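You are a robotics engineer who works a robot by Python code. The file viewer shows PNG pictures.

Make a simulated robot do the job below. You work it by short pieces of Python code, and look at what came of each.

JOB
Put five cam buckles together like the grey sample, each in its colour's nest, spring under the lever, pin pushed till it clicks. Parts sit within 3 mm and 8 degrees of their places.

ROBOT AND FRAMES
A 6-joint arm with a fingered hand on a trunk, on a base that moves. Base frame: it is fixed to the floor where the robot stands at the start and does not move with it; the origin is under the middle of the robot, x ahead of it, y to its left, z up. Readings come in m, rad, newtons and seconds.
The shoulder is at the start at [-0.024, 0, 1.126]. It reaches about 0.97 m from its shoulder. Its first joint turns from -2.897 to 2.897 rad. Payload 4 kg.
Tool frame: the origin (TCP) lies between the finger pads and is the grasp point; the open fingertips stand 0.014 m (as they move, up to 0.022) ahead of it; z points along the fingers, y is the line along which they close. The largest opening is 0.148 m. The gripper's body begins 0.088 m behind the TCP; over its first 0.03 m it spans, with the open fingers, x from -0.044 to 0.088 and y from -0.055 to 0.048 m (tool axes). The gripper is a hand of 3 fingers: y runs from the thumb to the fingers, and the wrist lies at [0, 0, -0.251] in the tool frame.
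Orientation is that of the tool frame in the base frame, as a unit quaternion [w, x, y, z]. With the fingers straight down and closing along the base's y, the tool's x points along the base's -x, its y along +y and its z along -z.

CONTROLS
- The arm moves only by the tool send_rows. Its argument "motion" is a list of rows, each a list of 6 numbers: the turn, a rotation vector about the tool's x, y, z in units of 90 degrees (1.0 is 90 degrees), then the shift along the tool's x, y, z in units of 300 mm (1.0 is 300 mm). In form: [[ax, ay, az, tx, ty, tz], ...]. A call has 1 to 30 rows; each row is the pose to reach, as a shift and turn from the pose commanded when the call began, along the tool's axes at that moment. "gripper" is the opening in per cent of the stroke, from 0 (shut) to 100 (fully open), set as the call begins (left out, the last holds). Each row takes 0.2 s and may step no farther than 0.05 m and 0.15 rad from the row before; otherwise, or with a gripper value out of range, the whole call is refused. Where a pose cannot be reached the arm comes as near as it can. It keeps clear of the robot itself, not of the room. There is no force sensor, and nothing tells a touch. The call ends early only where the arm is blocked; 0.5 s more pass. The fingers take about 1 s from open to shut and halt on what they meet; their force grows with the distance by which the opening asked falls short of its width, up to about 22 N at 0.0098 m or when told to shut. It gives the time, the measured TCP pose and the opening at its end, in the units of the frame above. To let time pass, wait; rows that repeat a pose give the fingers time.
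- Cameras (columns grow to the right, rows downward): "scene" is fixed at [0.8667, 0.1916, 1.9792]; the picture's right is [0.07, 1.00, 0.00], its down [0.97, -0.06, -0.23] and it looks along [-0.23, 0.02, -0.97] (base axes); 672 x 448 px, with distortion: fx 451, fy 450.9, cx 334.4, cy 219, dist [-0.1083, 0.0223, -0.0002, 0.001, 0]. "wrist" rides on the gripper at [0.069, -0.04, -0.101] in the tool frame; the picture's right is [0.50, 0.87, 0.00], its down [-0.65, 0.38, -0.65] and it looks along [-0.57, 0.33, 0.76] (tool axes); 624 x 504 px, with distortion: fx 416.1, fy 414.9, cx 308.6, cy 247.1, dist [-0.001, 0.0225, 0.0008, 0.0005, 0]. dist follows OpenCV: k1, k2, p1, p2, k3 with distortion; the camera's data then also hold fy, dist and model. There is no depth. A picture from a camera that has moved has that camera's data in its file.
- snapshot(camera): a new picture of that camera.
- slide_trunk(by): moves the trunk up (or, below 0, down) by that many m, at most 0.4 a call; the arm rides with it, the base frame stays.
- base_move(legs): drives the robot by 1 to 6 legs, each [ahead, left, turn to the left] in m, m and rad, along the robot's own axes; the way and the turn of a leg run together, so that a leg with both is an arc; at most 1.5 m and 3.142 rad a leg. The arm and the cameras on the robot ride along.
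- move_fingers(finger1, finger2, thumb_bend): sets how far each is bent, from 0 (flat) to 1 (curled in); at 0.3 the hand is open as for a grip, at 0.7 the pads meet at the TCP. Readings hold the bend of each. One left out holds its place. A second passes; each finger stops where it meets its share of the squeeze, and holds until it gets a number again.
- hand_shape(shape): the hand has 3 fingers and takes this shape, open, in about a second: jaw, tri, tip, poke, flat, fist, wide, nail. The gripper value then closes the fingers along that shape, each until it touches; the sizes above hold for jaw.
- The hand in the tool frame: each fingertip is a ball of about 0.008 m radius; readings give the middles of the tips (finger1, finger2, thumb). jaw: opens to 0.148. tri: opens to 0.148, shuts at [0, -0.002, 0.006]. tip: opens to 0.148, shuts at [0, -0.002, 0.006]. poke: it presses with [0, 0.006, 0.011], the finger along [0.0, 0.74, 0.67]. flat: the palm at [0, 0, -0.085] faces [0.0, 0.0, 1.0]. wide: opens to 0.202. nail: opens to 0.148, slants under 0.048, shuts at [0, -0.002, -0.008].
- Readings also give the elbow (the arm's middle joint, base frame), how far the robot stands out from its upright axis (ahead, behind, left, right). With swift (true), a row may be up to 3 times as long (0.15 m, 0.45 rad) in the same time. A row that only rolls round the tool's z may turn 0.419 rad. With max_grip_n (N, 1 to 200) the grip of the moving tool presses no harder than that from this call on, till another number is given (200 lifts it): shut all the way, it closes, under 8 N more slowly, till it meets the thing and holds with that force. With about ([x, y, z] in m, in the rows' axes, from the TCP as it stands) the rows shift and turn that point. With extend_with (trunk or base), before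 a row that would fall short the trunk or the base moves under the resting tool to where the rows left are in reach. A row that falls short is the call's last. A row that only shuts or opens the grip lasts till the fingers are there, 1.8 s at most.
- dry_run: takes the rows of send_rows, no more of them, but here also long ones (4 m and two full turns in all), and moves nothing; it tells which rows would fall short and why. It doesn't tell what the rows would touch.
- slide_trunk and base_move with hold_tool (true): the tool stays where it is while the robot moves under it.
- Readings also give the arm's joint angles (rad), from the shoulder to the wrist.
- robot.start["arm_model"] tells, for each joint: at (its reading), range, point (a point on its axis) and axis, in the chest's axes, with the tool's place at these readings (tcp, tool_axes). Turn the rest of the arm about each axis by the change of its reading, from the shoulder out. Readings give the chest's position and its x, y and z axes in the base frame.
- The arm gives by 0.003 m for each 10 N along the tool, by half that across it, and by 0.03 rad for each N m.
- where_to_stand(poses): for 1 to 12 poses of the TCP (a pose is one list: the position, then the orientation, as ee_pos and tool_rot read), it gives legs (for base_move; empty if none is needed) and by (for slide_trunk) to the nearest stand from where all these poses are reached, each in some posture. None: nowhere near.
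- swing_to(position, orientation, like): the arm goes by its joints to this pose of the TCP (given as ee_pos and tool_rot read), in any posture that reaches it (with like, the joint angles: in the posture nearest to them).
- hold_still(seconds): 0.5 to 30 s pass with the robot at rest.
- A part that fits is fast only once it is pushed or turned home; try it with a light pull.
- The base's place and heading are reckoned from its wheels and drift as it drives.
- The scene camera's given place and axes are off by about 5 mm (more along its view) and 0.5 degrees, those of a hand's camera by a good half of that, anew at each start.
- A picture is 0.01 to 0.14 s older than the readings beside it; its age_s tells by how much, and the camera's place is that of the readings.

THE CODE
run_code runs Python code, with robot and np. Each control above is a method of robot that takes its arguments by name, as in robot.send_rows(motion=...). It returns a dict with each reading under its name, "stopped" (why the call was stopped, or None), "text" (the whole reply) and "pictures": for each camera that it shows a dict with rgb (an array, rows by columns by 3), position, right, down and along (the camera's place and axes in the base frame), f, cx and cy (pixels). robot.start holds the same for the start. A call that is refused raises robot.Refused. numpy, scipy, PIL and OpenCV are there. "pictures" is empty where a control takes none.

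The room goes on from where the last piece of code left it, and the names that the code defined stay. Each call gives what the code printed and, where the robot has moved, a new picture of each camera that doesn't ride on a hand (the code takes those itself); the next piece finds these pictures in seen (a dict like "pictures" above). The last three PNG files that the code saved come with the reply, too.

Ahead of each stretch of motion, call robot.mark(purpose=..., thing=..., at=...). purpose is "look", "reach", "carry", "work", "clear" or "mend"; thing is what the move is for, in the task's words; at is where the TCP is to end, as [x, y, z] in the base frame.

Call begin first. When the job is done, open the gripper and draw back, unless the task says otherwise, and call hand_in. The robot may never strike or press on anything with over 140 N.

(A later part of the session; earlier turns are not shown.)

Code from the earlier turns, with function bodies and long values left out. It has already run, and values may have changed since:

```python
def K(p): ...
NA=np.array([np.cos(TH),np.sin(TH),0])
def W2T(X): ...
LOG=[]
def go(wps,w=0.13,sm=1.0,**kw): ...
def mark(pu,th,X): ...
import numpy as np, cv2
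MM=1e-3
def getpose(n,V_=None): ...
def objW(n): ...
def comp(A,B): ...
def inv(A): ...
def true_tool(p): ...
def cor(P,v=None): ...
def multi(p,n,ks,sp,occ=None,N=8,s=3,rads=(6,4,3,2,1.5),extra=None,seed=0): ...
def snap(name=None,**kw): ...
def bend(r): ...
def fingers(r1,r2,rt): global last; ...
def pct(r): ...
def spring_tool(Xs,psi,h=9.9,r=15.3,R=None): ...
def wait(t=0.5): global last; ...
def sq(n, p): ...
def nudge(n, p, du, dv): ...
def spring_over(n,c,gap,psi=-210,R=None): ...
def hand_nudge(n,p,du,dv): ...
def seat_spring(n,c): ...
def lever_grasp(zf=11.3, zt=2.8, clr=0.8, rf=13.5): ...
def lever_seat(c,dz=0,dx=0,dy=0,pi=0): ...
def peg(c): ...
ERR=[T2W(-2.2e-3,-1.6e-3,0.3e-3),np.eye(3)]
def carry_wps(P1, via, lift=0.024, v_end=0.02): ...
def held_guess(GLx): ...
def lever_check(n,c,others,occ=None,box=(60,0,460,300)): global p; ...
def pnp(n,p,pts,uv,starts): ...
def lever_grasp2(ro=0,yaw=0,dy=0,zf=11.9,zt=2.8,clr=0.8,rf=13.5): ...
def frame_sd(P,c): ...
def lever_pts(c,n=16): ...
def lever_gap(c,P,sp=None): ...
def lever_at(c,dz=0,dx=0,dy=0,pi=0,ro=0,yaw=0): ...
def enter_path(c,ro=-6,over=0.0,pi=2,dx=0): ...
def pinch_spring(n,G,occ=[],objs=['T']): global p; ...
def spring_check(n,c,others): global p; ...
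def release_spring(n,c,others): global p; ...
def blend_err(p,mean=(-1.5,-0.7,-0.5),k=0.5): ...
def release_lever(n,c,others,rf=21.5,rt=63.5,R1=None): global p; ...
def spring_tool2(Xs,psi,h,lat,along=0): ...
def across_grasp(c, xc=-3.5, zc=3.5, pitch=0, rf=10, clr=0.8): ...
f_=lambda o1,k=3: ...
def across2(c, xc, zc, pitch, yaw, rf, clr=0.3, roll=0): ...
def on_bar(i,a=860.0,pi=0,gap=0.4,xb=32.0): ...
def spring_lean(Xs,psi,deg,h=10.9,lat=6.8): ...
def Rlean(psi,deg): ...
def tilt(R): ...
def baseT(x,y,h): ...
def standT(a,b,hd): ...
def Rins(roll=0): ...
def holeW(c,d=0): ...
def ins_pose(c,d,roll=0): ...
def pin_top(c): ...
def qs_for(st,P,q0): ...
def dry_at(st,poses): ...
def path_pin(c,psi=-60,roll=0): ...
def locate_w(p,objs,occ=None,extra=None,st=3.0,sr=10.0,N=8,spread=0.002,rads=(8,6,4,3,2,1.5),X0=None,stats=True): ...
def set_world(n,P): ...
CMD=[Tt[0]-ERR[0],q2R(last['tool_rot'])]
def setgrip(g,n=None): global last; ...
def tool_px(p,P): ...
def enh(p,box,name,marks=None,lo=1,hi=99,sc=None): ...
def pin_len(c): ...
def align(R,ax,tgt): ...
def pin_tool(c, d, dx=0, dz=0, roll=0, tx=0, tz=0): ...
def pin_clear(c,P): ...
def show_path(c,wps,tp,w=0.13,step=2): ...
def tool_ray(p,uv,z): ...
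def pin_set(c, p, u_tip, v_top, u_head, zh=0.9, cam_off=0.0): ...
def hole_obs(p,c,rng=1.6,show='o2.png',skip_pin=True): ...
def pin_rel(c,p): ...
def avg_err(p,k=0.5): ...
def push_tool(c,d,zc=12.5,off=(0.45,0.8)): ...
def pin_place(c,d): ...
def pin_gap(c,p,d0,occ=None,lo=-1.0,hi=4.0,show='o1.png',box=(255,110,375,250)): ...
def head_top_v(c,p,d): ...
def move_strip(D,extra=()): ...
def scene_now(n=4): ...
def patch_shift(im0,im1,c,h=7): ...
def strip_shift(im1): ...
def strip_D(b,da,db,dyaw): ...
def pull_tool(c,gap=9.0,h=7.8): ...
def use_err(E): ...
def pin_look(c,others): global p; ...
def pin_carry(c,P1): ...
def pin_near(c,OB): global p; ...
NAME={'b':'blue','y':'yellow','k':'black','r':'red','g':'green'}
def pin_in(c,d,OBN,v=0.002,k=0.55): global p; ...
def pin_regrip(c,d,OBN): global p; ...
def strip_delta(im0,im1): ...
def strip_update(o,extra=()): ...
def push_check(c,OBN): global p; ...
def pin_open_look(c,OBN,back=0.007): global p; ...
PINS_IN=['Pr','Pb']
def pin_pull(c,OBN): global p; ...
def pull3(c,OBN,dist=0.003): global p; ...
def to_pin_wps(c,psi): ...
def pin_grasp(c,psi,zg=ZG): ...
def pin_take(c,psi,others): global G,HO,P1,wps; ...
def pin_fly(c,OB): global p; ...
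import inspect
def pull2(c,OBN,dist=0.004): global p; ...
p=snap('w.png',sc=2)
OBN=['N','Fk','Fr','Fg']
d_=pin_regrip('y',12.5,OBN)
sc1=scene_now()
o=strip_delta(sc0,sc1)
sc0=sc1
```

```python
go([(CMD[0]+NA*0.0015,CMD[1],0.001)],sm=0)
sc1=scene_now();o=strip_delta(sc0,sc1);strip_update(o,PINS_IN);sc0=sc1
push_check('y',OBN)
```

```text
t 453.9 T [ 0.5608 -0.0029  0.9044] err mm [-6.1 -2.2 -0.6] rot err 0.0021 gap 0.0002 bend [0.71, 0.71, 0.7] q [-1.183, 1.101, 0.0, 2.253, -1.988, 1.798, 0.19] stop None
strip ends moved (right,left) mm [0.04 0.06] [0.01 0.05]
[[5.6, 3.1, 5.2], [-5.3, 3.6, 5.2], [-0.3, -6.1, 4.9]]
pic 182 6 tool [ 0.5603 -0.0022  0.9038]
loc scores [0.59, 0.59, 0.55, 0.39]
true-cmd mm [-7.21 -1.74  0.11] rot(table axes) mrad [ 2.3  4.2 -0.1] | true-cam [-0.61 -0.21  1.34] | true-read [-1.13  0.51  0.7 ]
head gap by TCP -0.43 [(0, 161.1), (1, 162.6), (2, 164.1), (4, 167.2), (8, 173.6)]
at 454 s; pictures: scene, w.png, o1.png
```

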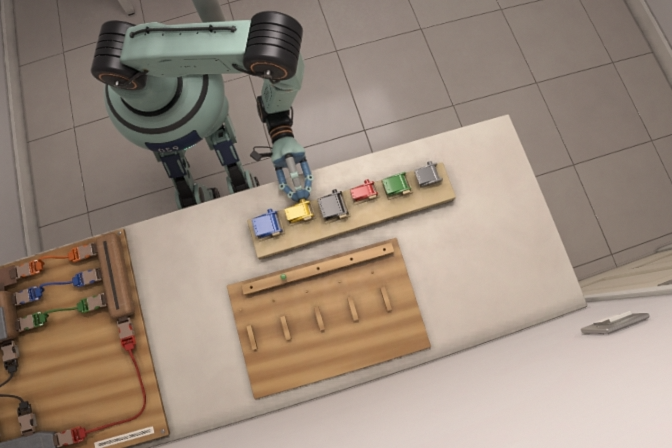

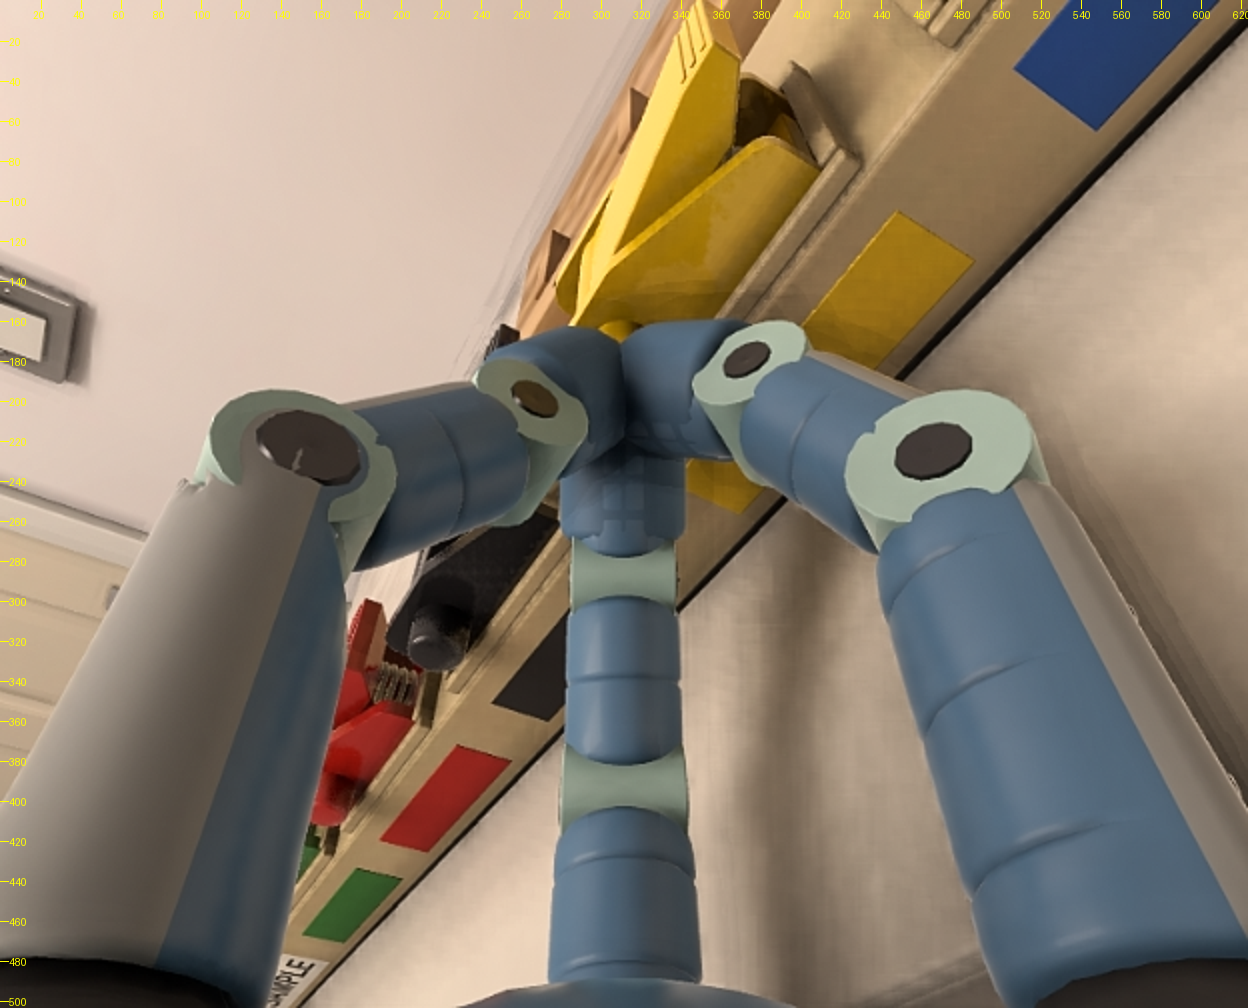

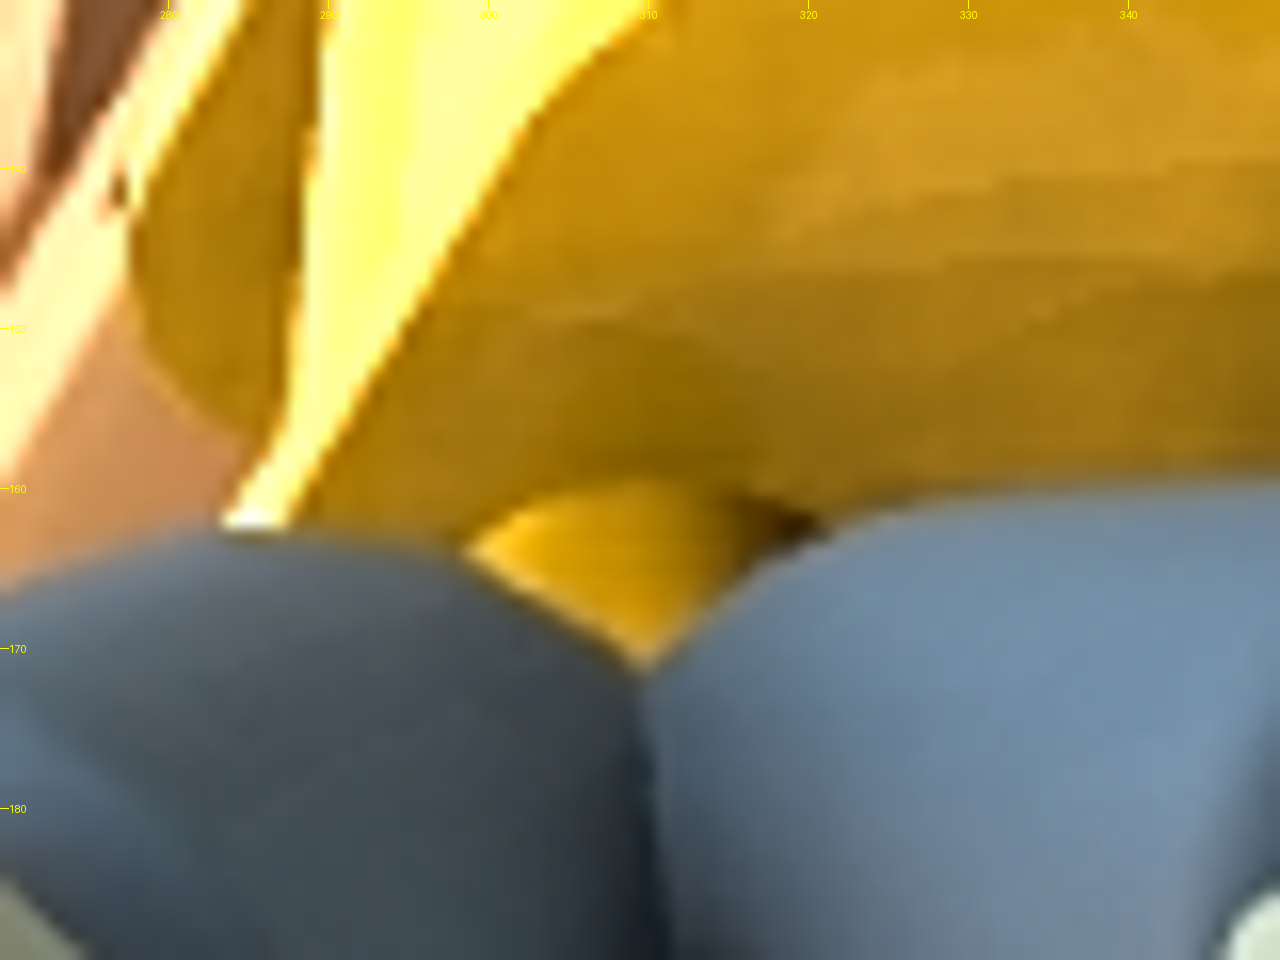

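```python
pin_open_look('y',OBN,back=0.0075)
```

```text
t 454.9 T [ 0.5585 -0.0024  0.9038] err mm [-0.9 -1.7 -1.2] rot err 0.0045 gap 0.0212 bend [0.64, 0.64, 0.64] q [-1.194, 1.105, 0.0, 2.257, -1.974, 1.798, 0.197] stop None
pic 183 6 tool [ 0.5578 -0.0033  0.9038]
loc scores [0.53, 0.52, 0.52, 0.51, 0.38]
true-cmd mm [-1.68 -1.98 -0.04] rot(table axes) mrad [5.7 3.7 0.3] | true-cam [-0.06  0.68  1.14] | true-read [-0.75 -0.3   1.14]
at 455 s; pictures: scene, w.png, o1.png, o2.png
```

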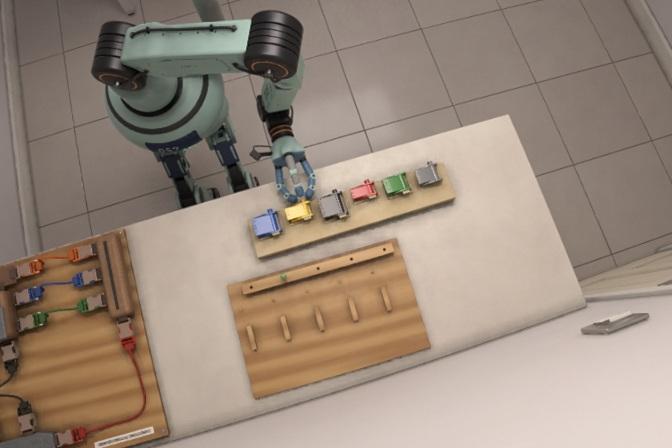

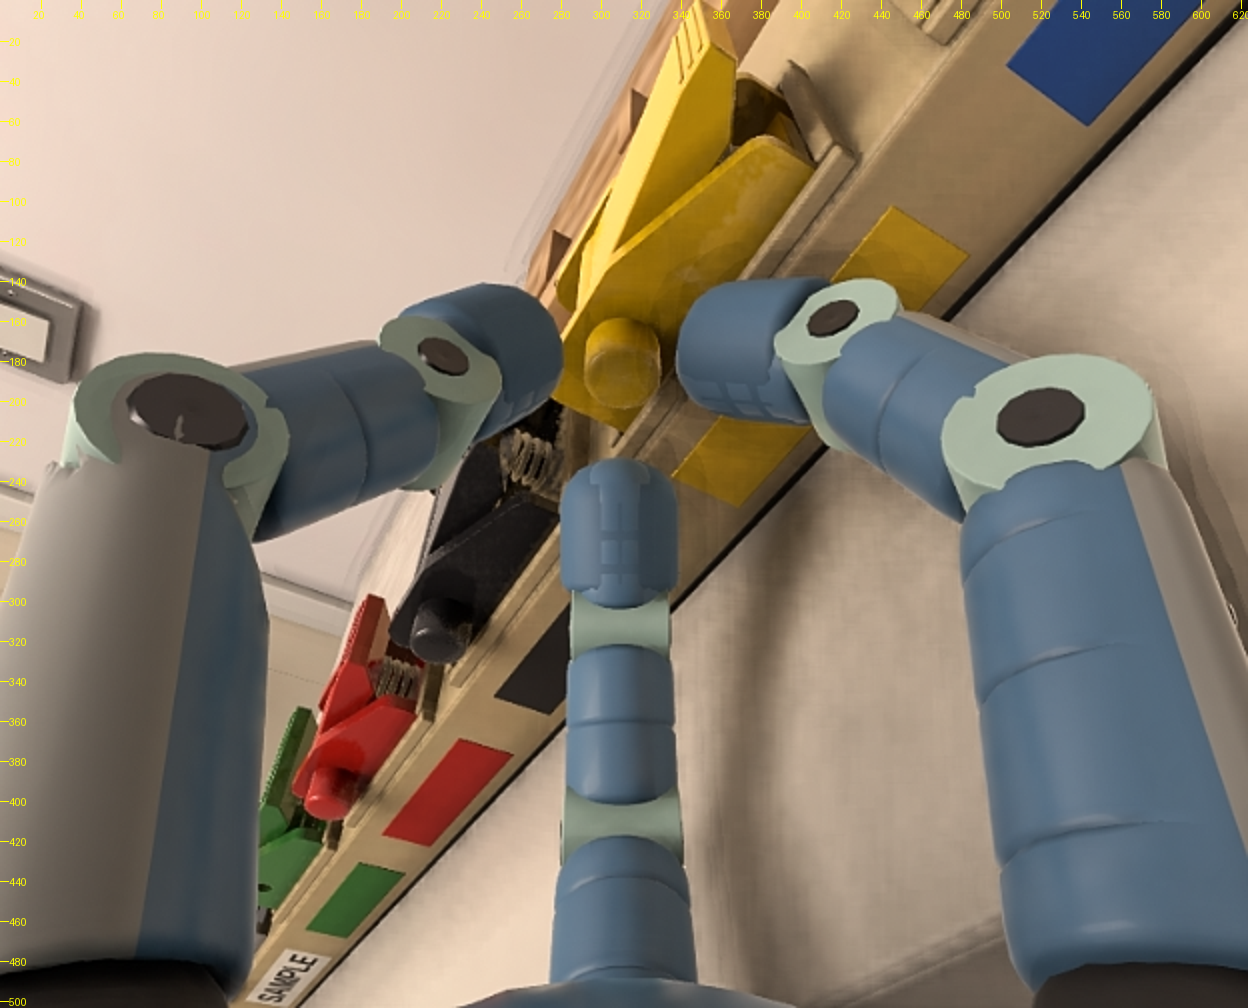

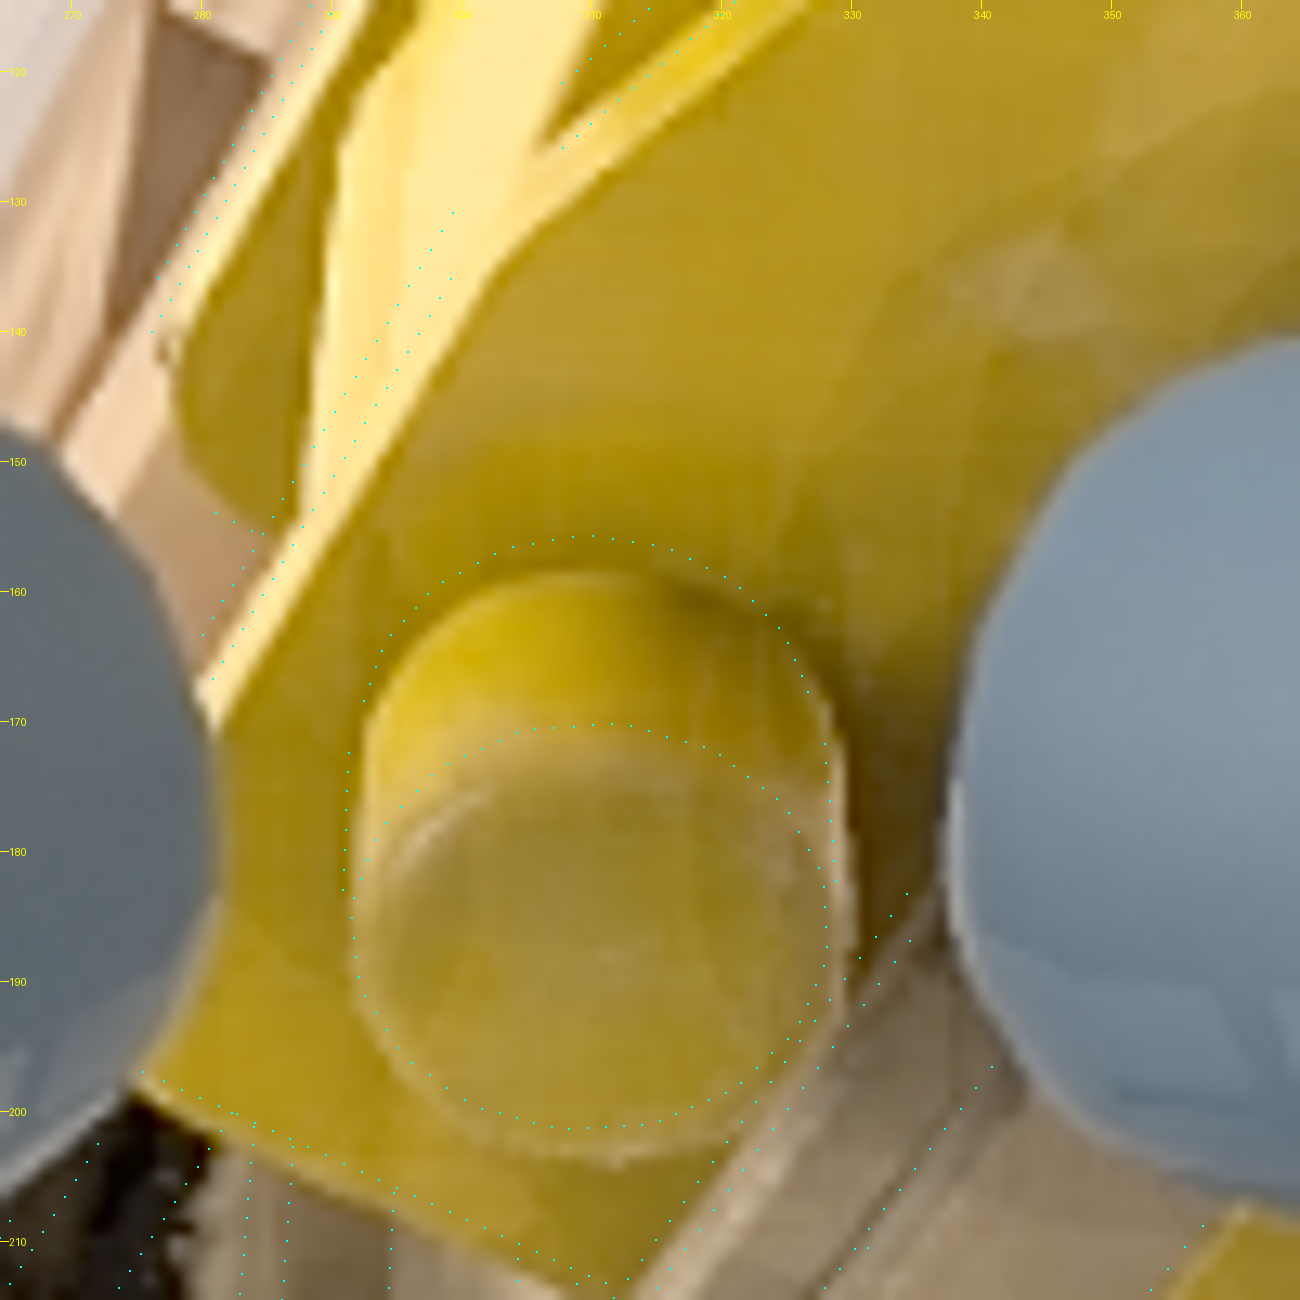

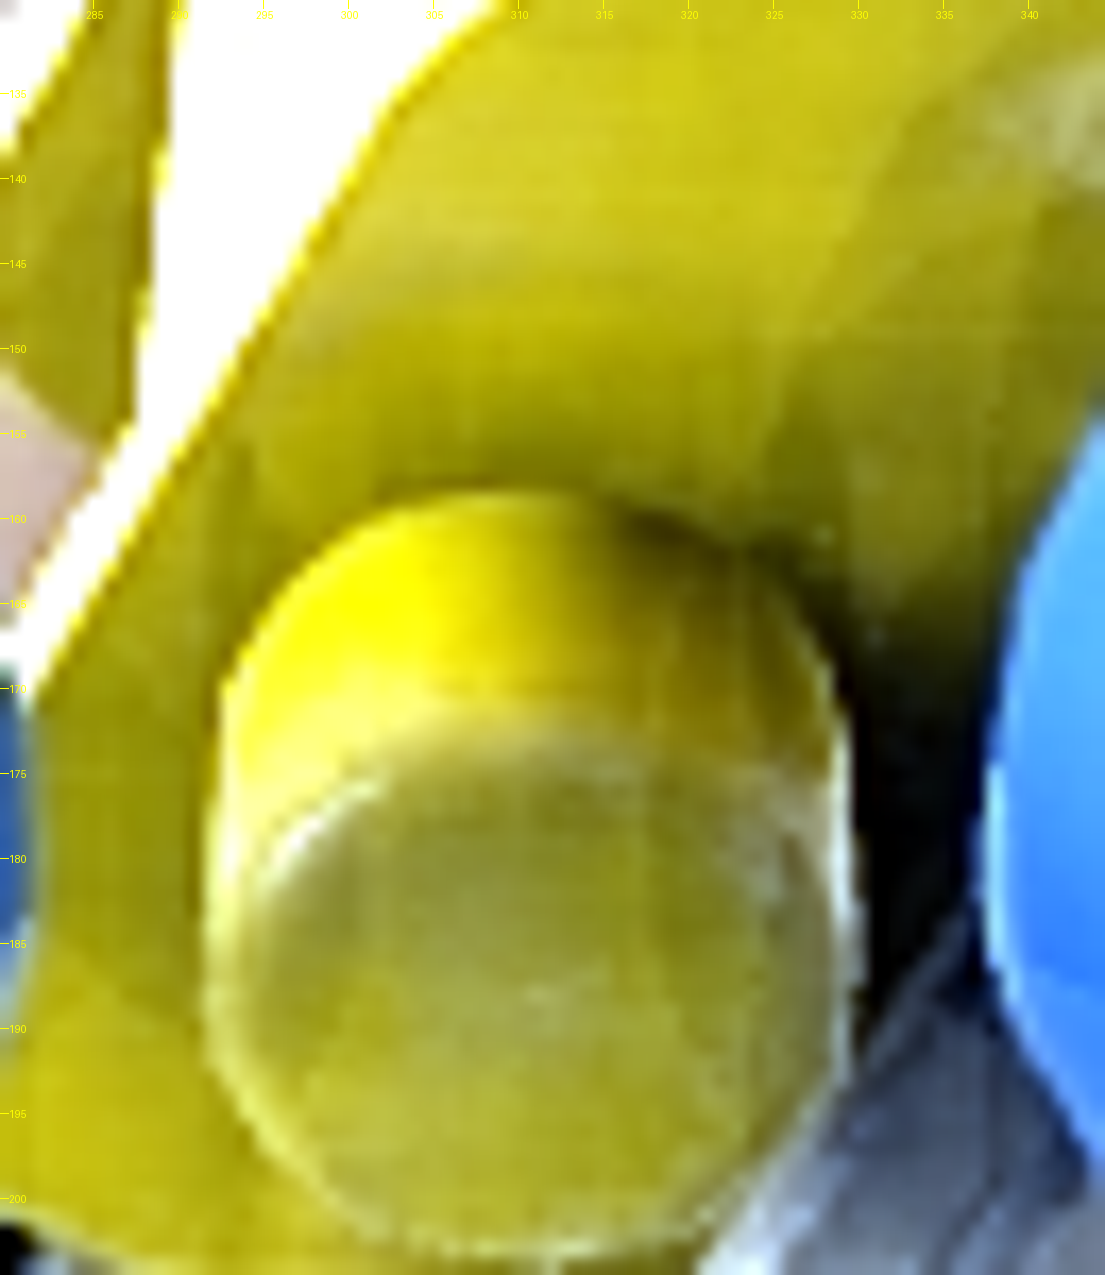

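```python
print(getpose('Fy').round(2))
locate_w(p,OBN,['Py','Ly','Fy'],st=2,sr=4,N=6,spread=0.001,stats=False)
F0=objW('Fy')
multi(p,'Fy','aby',[.8,.4,.4],occ=['Py','Ly','N'],N=8,s=1.5,rads=(4,3,2,1.5))
set_world('Ly',comp(comp(objW('Fy'),inv(F0)),objW('Ly')))
pin_gap('y',p,0,lo=-2,hi=3,box=(265,110,375,230))
```

```text
[604.71 -14.71 891.52  91.65   0.     0.  ]
loc scores [0.55, 0.55, 0.55, 0.51, 0.51, 0.38]
true-cmd mm [-2.   -2.04  0.32] rot(table axes) mrad [ 4.   6.6 -1.4] | true-cam [-0.37  0.62  1.49] | true-read [-1.07 -0.35  1.5 ]
Fy scores [np.float64(0.68), np.float64(0.55), np.float64(0.51), np.float64(0.5), np.float64(0.49), np.float64(0.49), np.float64(0.48), np.float64(0.44)] -> [602.24 -15.03 891.52  90.2    0.     0.  ]
head gap candidates [(0.53, -1.0), (0.51, -0.75), (0.49, -0.5), (0.48, -1.25), (0.42, -1.5)]
at 455 s; pictures: o1.png
```

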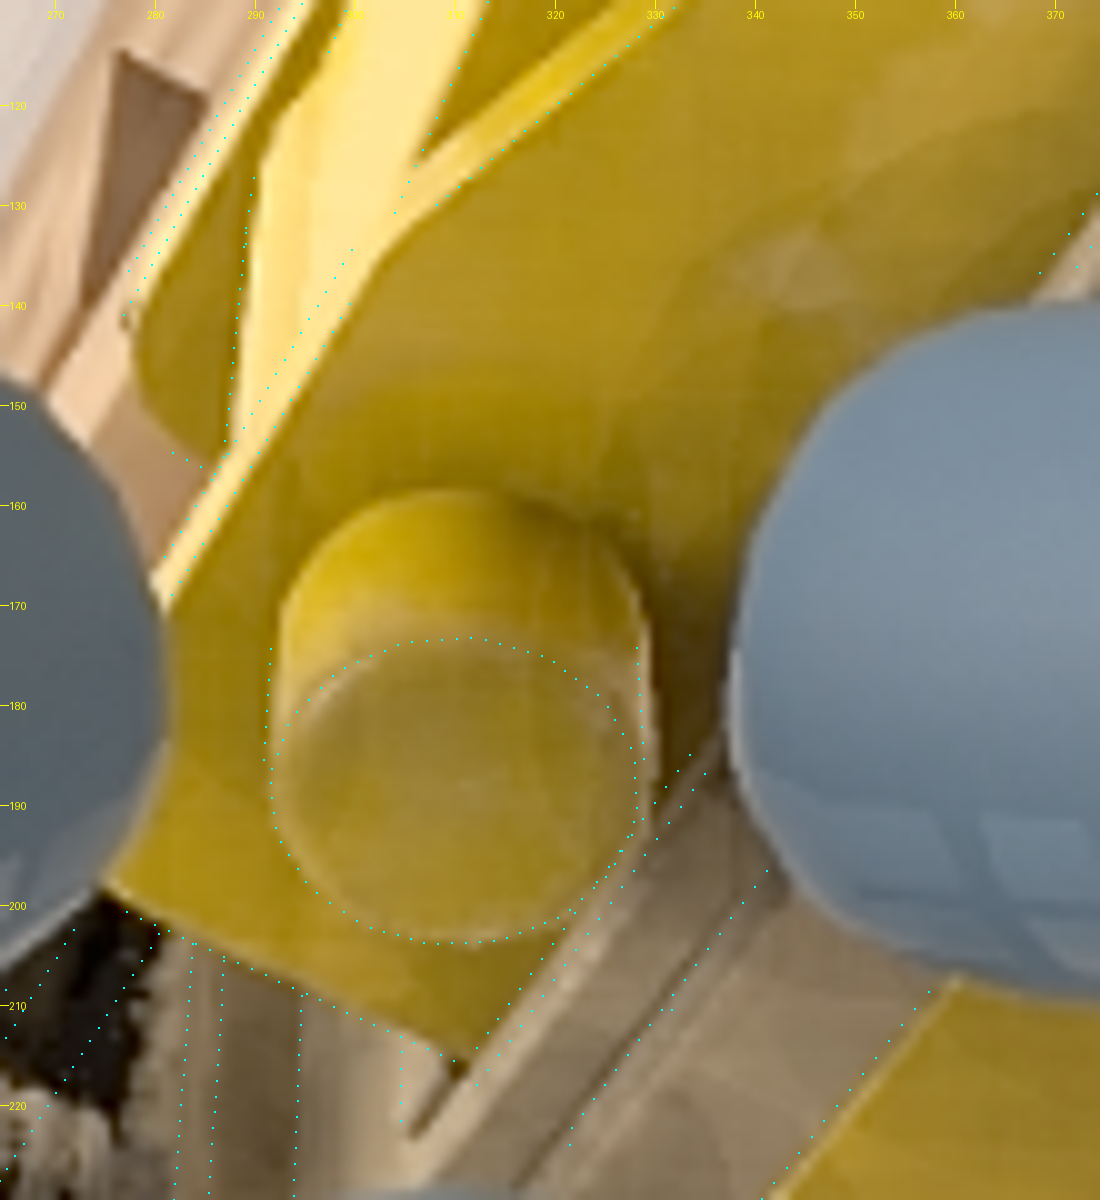

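```python
PINS_IN.append('Py');pin_place('y',0)
def pin_pull(c,OBN,gap=8.2):
    global p
    Pp=pull_tool(c,gap,7.6)
    mark('work',NAME[c]+' pin',Pp[0])
    go([cor((Pp[0]-NA*0.008,Pp[1]),0.005),cor(Pp,0.004)],sm=0,max_grip_n=9)
    p0=snap('w0.png',sc=2)
    locate_w(p0,OBN+['F'+c],['P'+c],st=2,sr=4,N=4,spread=0.001,X0=CMD[0]+ERR[0],stats=False)
    D=comp(inv(true_tool(p0)),objW('P'+c));h=D[0]/MM;print('head top in tool',h.round(2));p=p0
    if not(abs(h[0]-0.45)<1.5 and 6.3<h[1]<10 and h[2]<5.6): print('not pinching');return
    r=fingers(8,8,None);ft=np.array(r['fingertips'])/MM
    if not(25<ft[0,0]-ft[1,0]<29.8): print('no pinch');return
    pull3(c,OBN,0.0048);print((comp(inv(true_tool(p)),objW('P'+c))[0]/MM).round(2))
avg_err(p,0.4);print(ERR[0]/MM)
pin_pull('y',OBN)
```

```text
[-1.6672 -2.191   0.5102]
t 456.2 T [ 0.5689 -0.0014  0.9121] err mm [-2.3 -1.6 -0.6] rot err 0.004 gap 0.022 bend [0.64, 0.64, 0.64] q [-1.169, 1.073, 0.0, 2.248, -1.991, 1.784, 0.161] stop None
pic 184 6 tool [ 0.5684 -0.0016  0.9131]
loc scores [0.54, 0.54, 0.53, 0.38]
true-cmd mm [-2.38 -1.4   0.46] rot(table axes) mrad [ 4.1 -0.1 -4.3] | true-cam [0.42 0.41 0.05] | true-read [-0.11  0.16  1.07]
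head top in tool [0.8  8.38 4.01]
t 457.1 T [ 0.5687 -0.0013  0.9122] err mm [-2.5 -1.5 -0.5] rot err 0.002 gap 0.0154 bend [0.66, 0.66, 0.64] q [-1.169, 1.073, 0.0, 2.25, -1.991, 1.784, 0.161] stop None
[[14.0, 7.8, 6.3], [-12.8, 7.9, 5.6], [-0.2, -18.4, 6.3]]
t 458.4 T [ 0.5637 -0.001   0.9123] err mm [-2.6 -1.1 -0.4] rot err 0.0032 gap 0.0149 bend [0.66, 0.66, 0.64] q [-1.185, 1.075, 0.0, 2.255, -1.974, 1.785, 0.171] stop None
[[14.0, 7.8, 6.3], [-13.9, 7.8, 6.0], [-0.2, -18.4, 6.3]]
pic 185 6 tool [ 0.563  -0.0017  0.9125]
loc scores [0.54, 0.54, 0.54, 0.39]
true-cmd mm [-3.02 -2.02  0.86] rot(table axes) mrad [ 3.   0.3 -4.5] | true-cam [ 0.32 -0.1   1.09] | true-read [-0.41 -0.87  1.27]
Fy scores [np.float64(0.77), np.float64(0.77), np.float64(0.76), np.float64(0.65), np.float64(0.61), np.float64(0.48)] -> [602.84 -14.82 891.51  90.37   0.    -0.04]
frame moved [ 0.6   0.21 -0.01  0.18  0.   -0.04]
[ 0.06  8.84 10.  ]
at 458 s; pictures: scene, w0.png, w.png, o1.png
```

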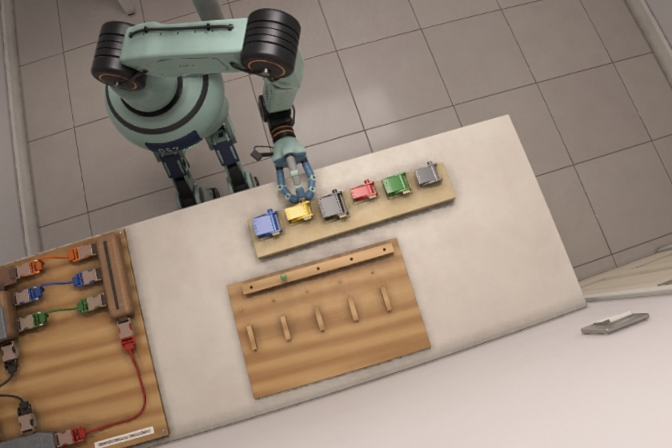

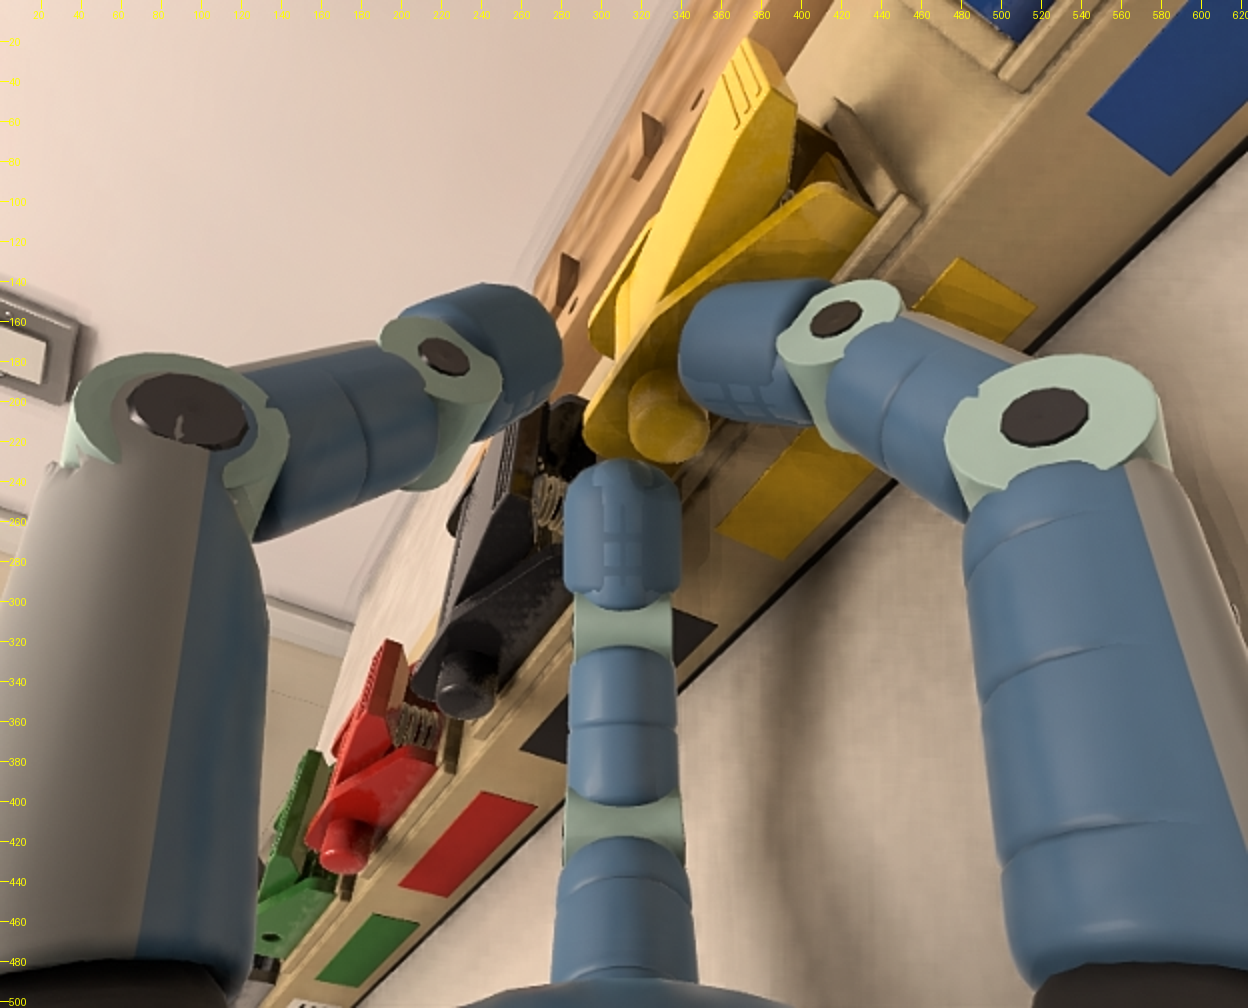

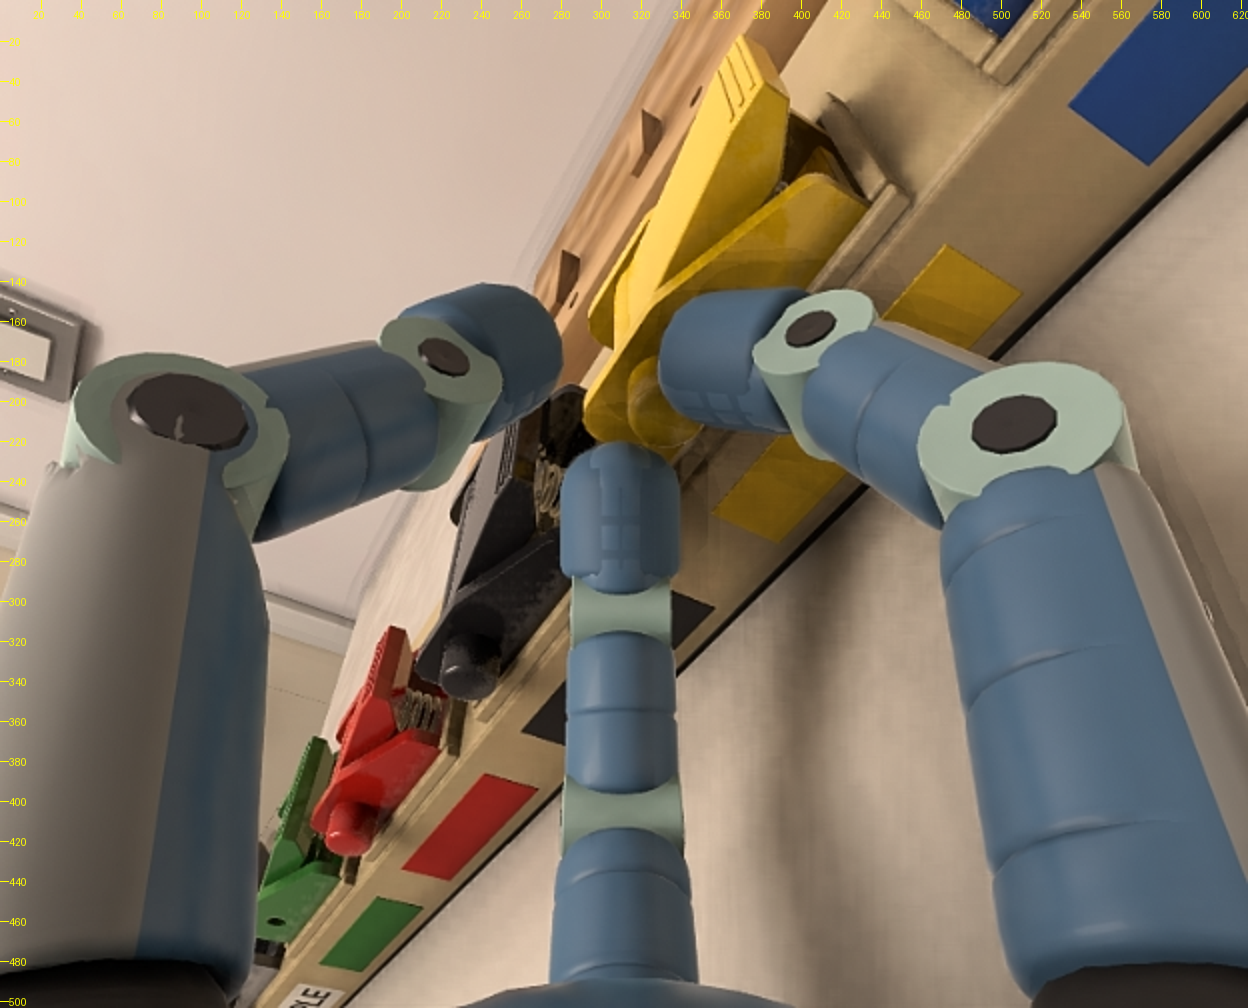

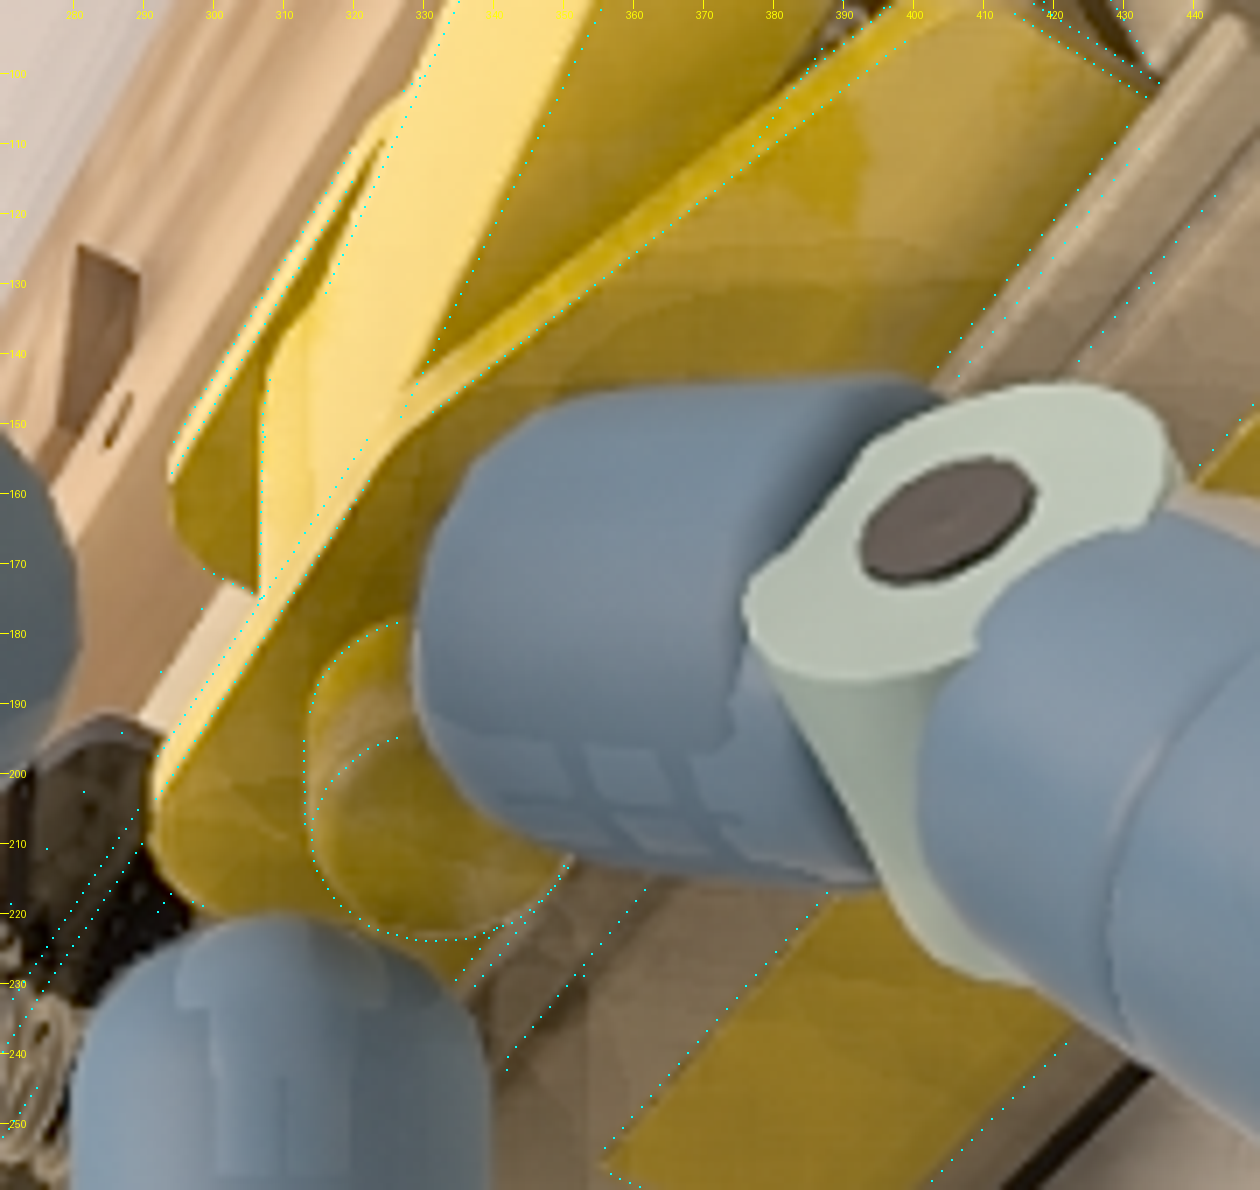

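```python
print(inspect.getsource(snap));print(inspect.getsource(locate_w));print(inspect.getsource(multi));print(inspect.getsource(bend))
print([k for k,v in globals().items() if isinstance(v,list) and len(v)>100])
for i,r in enumerate(LOG[-200:]):
    ft=np.array(r['fingertips'])/MM
    if ft[2,1]<-16 and ft[0,0]-ft[1,0]<31: print(round(r['time'],1) if 'time' in r else i,(W2T(np.array(r['ee_pos']))/MM).round(1),ft.round(1).tolist())
```

```text
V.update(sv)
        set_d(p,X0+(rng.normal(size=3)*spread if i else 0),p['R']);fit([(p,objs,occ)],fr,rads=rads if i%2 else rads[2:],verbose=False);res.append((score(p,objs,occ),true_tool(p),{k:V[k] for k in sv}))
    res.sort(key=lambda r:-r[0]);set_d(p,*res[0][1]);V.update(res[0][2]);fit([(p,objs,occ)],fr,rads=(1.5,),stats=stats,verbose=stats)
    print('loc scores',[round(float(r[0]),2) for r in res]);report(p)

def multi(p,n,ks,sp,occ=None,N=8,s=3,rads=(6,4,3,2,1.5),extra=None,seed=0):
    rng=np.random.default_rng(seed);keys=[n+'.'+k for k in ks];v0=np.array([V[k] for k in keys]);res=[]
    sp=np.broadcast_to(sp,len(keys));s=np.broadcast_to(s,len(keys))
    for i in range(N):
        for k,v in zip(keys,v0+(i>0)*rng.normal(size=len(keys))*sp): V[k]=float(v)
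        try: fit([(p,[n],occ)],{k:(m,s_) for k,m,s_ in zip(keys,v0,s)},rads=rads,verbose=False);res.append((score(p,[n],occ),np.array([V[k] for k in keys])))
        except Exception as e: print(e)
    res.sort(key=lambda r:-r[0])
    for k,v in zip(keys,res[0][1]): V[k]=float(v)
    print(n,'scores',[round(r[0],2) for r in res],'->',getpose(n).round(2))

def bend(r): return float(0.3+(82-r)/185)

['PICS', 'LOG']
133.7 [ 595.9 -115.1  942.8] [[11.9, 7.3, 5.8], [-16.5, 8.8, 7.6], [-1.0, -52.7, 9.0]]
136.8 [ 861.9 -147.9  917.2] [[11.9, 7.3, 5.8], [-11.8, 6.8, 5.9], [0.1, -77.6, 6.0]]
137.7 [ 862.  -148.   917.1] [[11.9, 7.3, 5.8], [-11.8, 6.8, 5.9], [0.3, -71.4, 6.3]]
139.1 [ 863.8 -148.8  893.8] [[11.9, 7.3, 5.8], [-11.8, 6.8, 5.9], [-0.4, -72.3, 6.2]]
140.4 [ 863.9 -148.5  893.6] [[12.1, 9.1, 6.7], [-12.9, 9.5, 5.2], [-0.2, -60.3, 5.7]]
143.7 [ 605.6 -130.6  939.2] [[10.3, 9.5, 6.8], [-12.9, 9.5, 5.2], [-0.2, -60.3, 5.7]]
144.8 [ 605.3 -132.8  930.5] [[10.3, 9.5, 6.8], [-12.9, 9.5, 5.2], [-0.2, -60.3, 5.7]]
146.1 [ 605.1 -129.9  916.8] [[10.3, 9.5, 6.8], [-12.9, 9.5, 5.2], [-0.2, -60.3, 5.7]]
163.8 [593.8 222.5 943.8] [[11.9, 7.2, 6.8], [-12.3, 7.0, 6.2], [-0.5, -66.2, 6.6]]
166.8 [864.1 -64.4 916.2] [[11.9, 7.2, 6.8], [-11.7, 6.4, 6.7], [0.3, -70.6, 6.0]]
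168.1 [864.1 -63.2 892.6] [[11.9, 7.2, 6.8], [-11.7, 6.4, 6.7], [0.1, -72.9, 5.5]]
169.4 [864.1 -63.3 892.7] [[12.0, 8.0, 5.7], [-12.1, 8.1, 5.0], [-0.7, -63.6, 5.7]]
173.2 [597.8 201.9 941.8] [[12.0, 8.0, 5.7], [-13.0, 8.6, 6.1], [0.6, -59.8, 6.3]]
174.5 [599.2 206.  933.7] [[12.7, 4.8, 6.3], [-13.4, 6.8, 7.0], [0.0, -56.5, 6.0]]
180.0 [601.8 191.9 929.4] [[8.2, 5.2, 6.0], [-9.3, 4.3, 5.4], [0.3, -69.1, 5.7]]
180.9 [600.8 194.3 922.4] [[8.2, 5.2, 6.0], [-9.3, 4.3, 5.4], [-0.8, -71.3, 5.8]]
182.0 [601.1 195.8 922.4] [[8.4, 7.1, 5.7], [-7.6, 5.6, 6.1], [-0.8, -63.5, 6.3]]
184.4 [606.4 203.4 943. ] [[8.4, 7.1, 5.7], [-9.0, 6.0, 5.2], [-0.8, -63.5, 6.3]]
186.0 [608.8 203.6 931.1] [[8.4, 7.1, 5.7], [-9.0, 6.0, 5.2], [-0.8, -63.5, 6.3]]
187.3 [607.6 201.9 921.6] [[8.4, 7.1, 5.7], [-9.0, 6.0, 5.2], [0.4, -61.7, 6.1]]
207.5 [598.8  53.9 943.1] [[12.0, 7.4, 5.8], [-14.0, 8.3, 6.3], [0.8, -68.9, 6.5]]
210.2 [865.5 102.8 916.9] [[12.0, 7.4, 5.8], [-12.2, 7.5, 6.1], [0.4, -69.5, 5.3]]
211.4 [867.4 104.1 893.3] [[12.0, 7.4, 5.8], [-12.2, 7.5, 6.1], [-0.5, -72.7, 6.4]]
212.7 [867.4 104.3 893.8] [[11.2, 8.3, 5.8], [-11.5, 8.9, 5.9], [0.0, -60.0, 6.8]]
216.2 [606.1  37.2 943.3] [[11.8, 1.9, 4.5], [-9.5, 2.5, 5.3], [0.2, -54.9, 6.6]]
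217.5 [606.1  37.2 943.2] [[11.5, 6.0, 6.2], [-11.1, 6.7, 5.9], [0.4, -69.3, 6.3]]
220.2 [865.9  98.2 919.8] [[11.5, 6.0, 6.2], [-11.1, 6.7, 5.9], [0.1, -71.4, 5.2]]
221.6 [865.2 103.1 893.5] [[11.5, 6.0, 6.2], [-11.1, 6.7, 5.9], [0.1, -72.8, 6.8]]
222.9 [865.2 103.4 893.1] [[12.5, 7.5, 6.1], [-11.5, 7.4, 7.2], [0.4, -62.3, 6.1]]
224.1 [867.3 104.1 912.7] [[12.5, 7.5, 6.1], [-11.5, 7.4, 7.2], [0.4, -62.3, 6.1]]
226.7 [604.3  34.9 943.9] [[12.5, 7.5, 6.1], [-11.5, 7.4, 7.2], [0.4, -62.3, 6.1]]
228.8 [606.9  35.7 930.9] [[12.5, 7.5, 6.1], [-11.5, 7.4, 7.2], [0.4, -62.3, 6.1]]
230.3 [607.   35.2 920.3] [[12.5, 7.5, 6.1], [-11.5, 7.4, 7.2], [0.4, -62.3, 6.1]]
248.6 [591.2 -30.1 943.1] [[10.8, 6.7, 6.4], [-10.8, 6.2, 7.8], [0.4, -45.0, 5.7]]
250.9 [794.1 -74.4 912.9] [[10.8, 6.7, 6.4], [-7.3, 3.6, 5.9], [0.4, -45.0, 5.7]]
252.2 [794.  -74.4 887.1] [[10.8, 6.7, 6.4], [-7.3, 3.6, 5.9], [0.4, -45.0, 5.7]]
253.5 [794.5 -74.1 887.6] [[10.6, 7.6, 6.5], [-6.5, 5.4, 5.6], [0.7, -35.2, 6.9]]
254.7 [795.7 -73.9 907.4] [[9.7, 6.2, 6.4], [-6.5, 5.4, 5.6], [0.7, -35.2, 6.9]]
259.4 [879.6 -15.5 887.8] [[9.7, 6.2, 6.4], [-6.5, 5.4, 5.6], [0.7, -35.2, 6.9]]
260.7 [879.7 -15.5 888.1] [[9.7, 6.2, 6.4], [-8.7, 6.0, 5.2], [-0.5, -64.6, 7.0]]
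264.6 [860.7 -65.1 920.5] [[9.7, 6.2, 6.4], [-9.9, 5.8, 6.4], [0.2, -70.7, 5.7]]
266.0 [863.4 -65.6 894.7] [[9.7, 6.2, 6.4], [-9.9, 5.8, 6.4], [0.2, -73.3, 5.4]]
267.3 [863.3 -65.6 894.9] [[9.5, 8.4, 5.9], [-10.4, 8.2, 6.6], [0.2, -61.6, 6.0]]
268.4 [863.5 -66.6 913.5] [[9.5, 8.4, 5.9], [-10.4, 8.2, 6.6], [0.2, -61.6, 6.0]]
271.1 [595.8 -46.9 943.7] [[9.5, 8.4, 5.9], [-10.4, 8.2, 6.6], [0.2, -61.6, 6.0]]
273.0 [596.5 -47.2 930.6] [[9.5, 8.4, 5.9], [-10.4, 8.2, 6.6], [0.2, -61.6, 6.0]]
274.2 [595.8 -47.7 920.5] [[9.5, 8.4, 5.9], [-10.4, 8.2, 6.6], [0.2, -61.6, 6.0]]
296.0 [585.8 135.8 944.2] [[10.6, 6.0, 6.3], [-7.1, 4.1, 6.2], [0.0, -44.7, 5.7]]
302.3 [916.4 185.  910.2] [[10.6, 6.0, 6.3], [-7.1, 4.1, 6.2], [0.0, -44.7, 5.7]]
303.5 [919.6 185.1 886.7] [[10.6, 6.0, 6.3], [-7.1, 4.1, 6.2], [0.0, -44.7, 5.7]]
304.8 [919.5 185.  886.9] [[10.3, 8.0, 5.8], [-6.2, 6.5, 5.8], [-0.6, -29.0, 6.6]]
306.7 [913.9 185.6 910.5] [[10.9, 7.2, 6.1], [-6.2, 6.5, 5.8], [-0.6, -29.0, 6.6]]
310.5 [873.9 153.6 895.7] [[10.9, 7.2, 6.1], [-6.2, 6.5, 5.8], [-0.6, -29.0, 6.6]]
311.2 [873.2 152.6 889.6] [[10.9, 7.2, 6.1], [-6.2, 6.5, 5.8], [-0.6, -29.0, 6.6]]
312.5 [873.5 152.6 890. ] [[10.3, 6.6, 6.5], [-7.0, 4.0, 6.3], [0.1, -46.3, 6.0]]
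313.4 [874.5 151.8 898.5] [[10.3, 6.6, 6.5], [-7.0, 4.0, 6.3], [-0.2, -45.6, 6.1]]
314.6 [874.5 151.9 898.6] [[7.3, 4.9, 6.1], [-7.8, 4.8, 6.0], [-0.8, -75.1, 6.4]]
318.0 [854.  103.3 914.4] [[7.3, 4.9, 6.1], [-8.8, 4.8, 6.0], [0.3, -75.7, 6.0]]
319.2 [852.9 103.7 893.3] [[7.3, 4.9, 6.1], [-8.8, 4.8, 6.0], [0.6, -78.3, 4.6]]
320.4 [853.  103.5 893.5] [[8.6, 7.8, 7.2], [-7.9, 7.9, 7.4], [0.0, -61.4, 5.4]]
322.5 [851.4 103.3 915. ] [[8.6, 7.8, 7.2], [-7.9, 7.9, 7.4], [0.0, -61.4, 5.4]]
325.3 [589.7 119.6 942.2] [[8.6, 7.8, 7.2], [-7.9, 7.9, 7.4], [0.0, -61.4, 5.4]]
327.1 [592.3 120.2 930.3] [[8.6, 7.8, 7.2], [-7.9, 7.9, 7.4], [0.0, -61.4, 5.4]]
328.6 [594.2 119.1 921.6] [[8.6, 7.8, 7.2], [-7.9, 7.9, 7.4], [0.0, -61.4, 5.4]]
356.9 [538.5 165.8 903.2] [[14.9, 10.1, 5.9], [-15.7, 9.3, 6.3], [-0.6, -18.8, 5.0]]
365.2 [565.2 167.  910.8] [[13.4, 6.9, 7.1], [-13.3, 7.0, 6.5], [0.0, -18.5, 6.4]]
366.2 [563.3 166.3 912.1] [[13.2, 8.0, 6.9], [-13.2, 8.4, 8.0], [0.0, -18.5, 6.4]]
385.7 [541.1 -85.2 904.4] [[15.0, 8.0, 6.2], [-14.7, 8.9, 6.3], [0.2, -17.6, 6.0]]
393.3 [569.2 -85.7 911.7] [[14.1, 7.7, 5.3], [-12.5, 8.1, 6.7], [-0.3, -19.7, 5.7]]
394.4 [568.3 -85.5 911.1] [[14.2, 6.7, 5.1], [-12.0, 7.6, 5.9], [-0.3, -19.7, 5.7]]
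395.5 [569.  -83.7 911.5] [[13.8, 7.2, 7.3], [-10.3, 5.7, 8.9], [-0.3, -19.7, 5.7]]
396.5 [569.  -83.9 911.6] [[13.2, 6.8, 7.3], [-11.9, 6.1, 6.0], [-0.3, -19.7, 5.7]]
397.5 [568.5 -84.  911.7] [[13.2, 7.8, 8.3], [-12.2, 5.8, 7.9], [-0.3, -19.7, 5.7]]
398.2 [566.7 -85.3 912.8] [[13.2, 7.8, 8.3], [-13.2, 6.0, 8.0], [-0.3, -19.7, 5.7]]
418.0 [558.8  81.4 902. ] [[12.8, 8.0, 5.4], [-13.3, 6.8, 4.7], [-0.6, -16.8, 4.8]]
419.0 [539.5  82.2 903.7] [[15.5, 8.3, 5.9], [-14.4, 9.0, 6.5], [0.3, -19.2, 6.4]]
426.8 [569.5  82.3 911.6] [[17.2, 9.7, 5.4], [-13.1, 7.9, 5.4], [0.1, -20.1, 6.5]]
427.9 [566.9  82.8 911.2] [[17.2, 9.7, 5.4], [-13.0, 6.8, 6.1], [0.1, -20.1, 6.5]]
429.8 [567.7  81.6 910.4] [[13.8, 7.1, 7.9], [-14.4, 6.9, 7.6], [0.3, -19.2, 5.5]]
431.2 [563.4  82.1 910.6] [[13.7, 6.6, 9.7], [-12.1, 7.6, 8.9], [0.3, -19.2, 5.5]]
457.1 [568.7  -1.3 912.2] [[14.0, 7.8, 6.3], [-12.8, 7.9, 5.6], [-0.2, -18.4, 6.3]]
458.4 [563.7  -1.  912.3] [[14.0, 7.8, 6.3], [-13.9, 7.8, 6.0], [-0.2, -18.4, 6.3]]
at 458 s; pictures: none, as the robot has not moved
```

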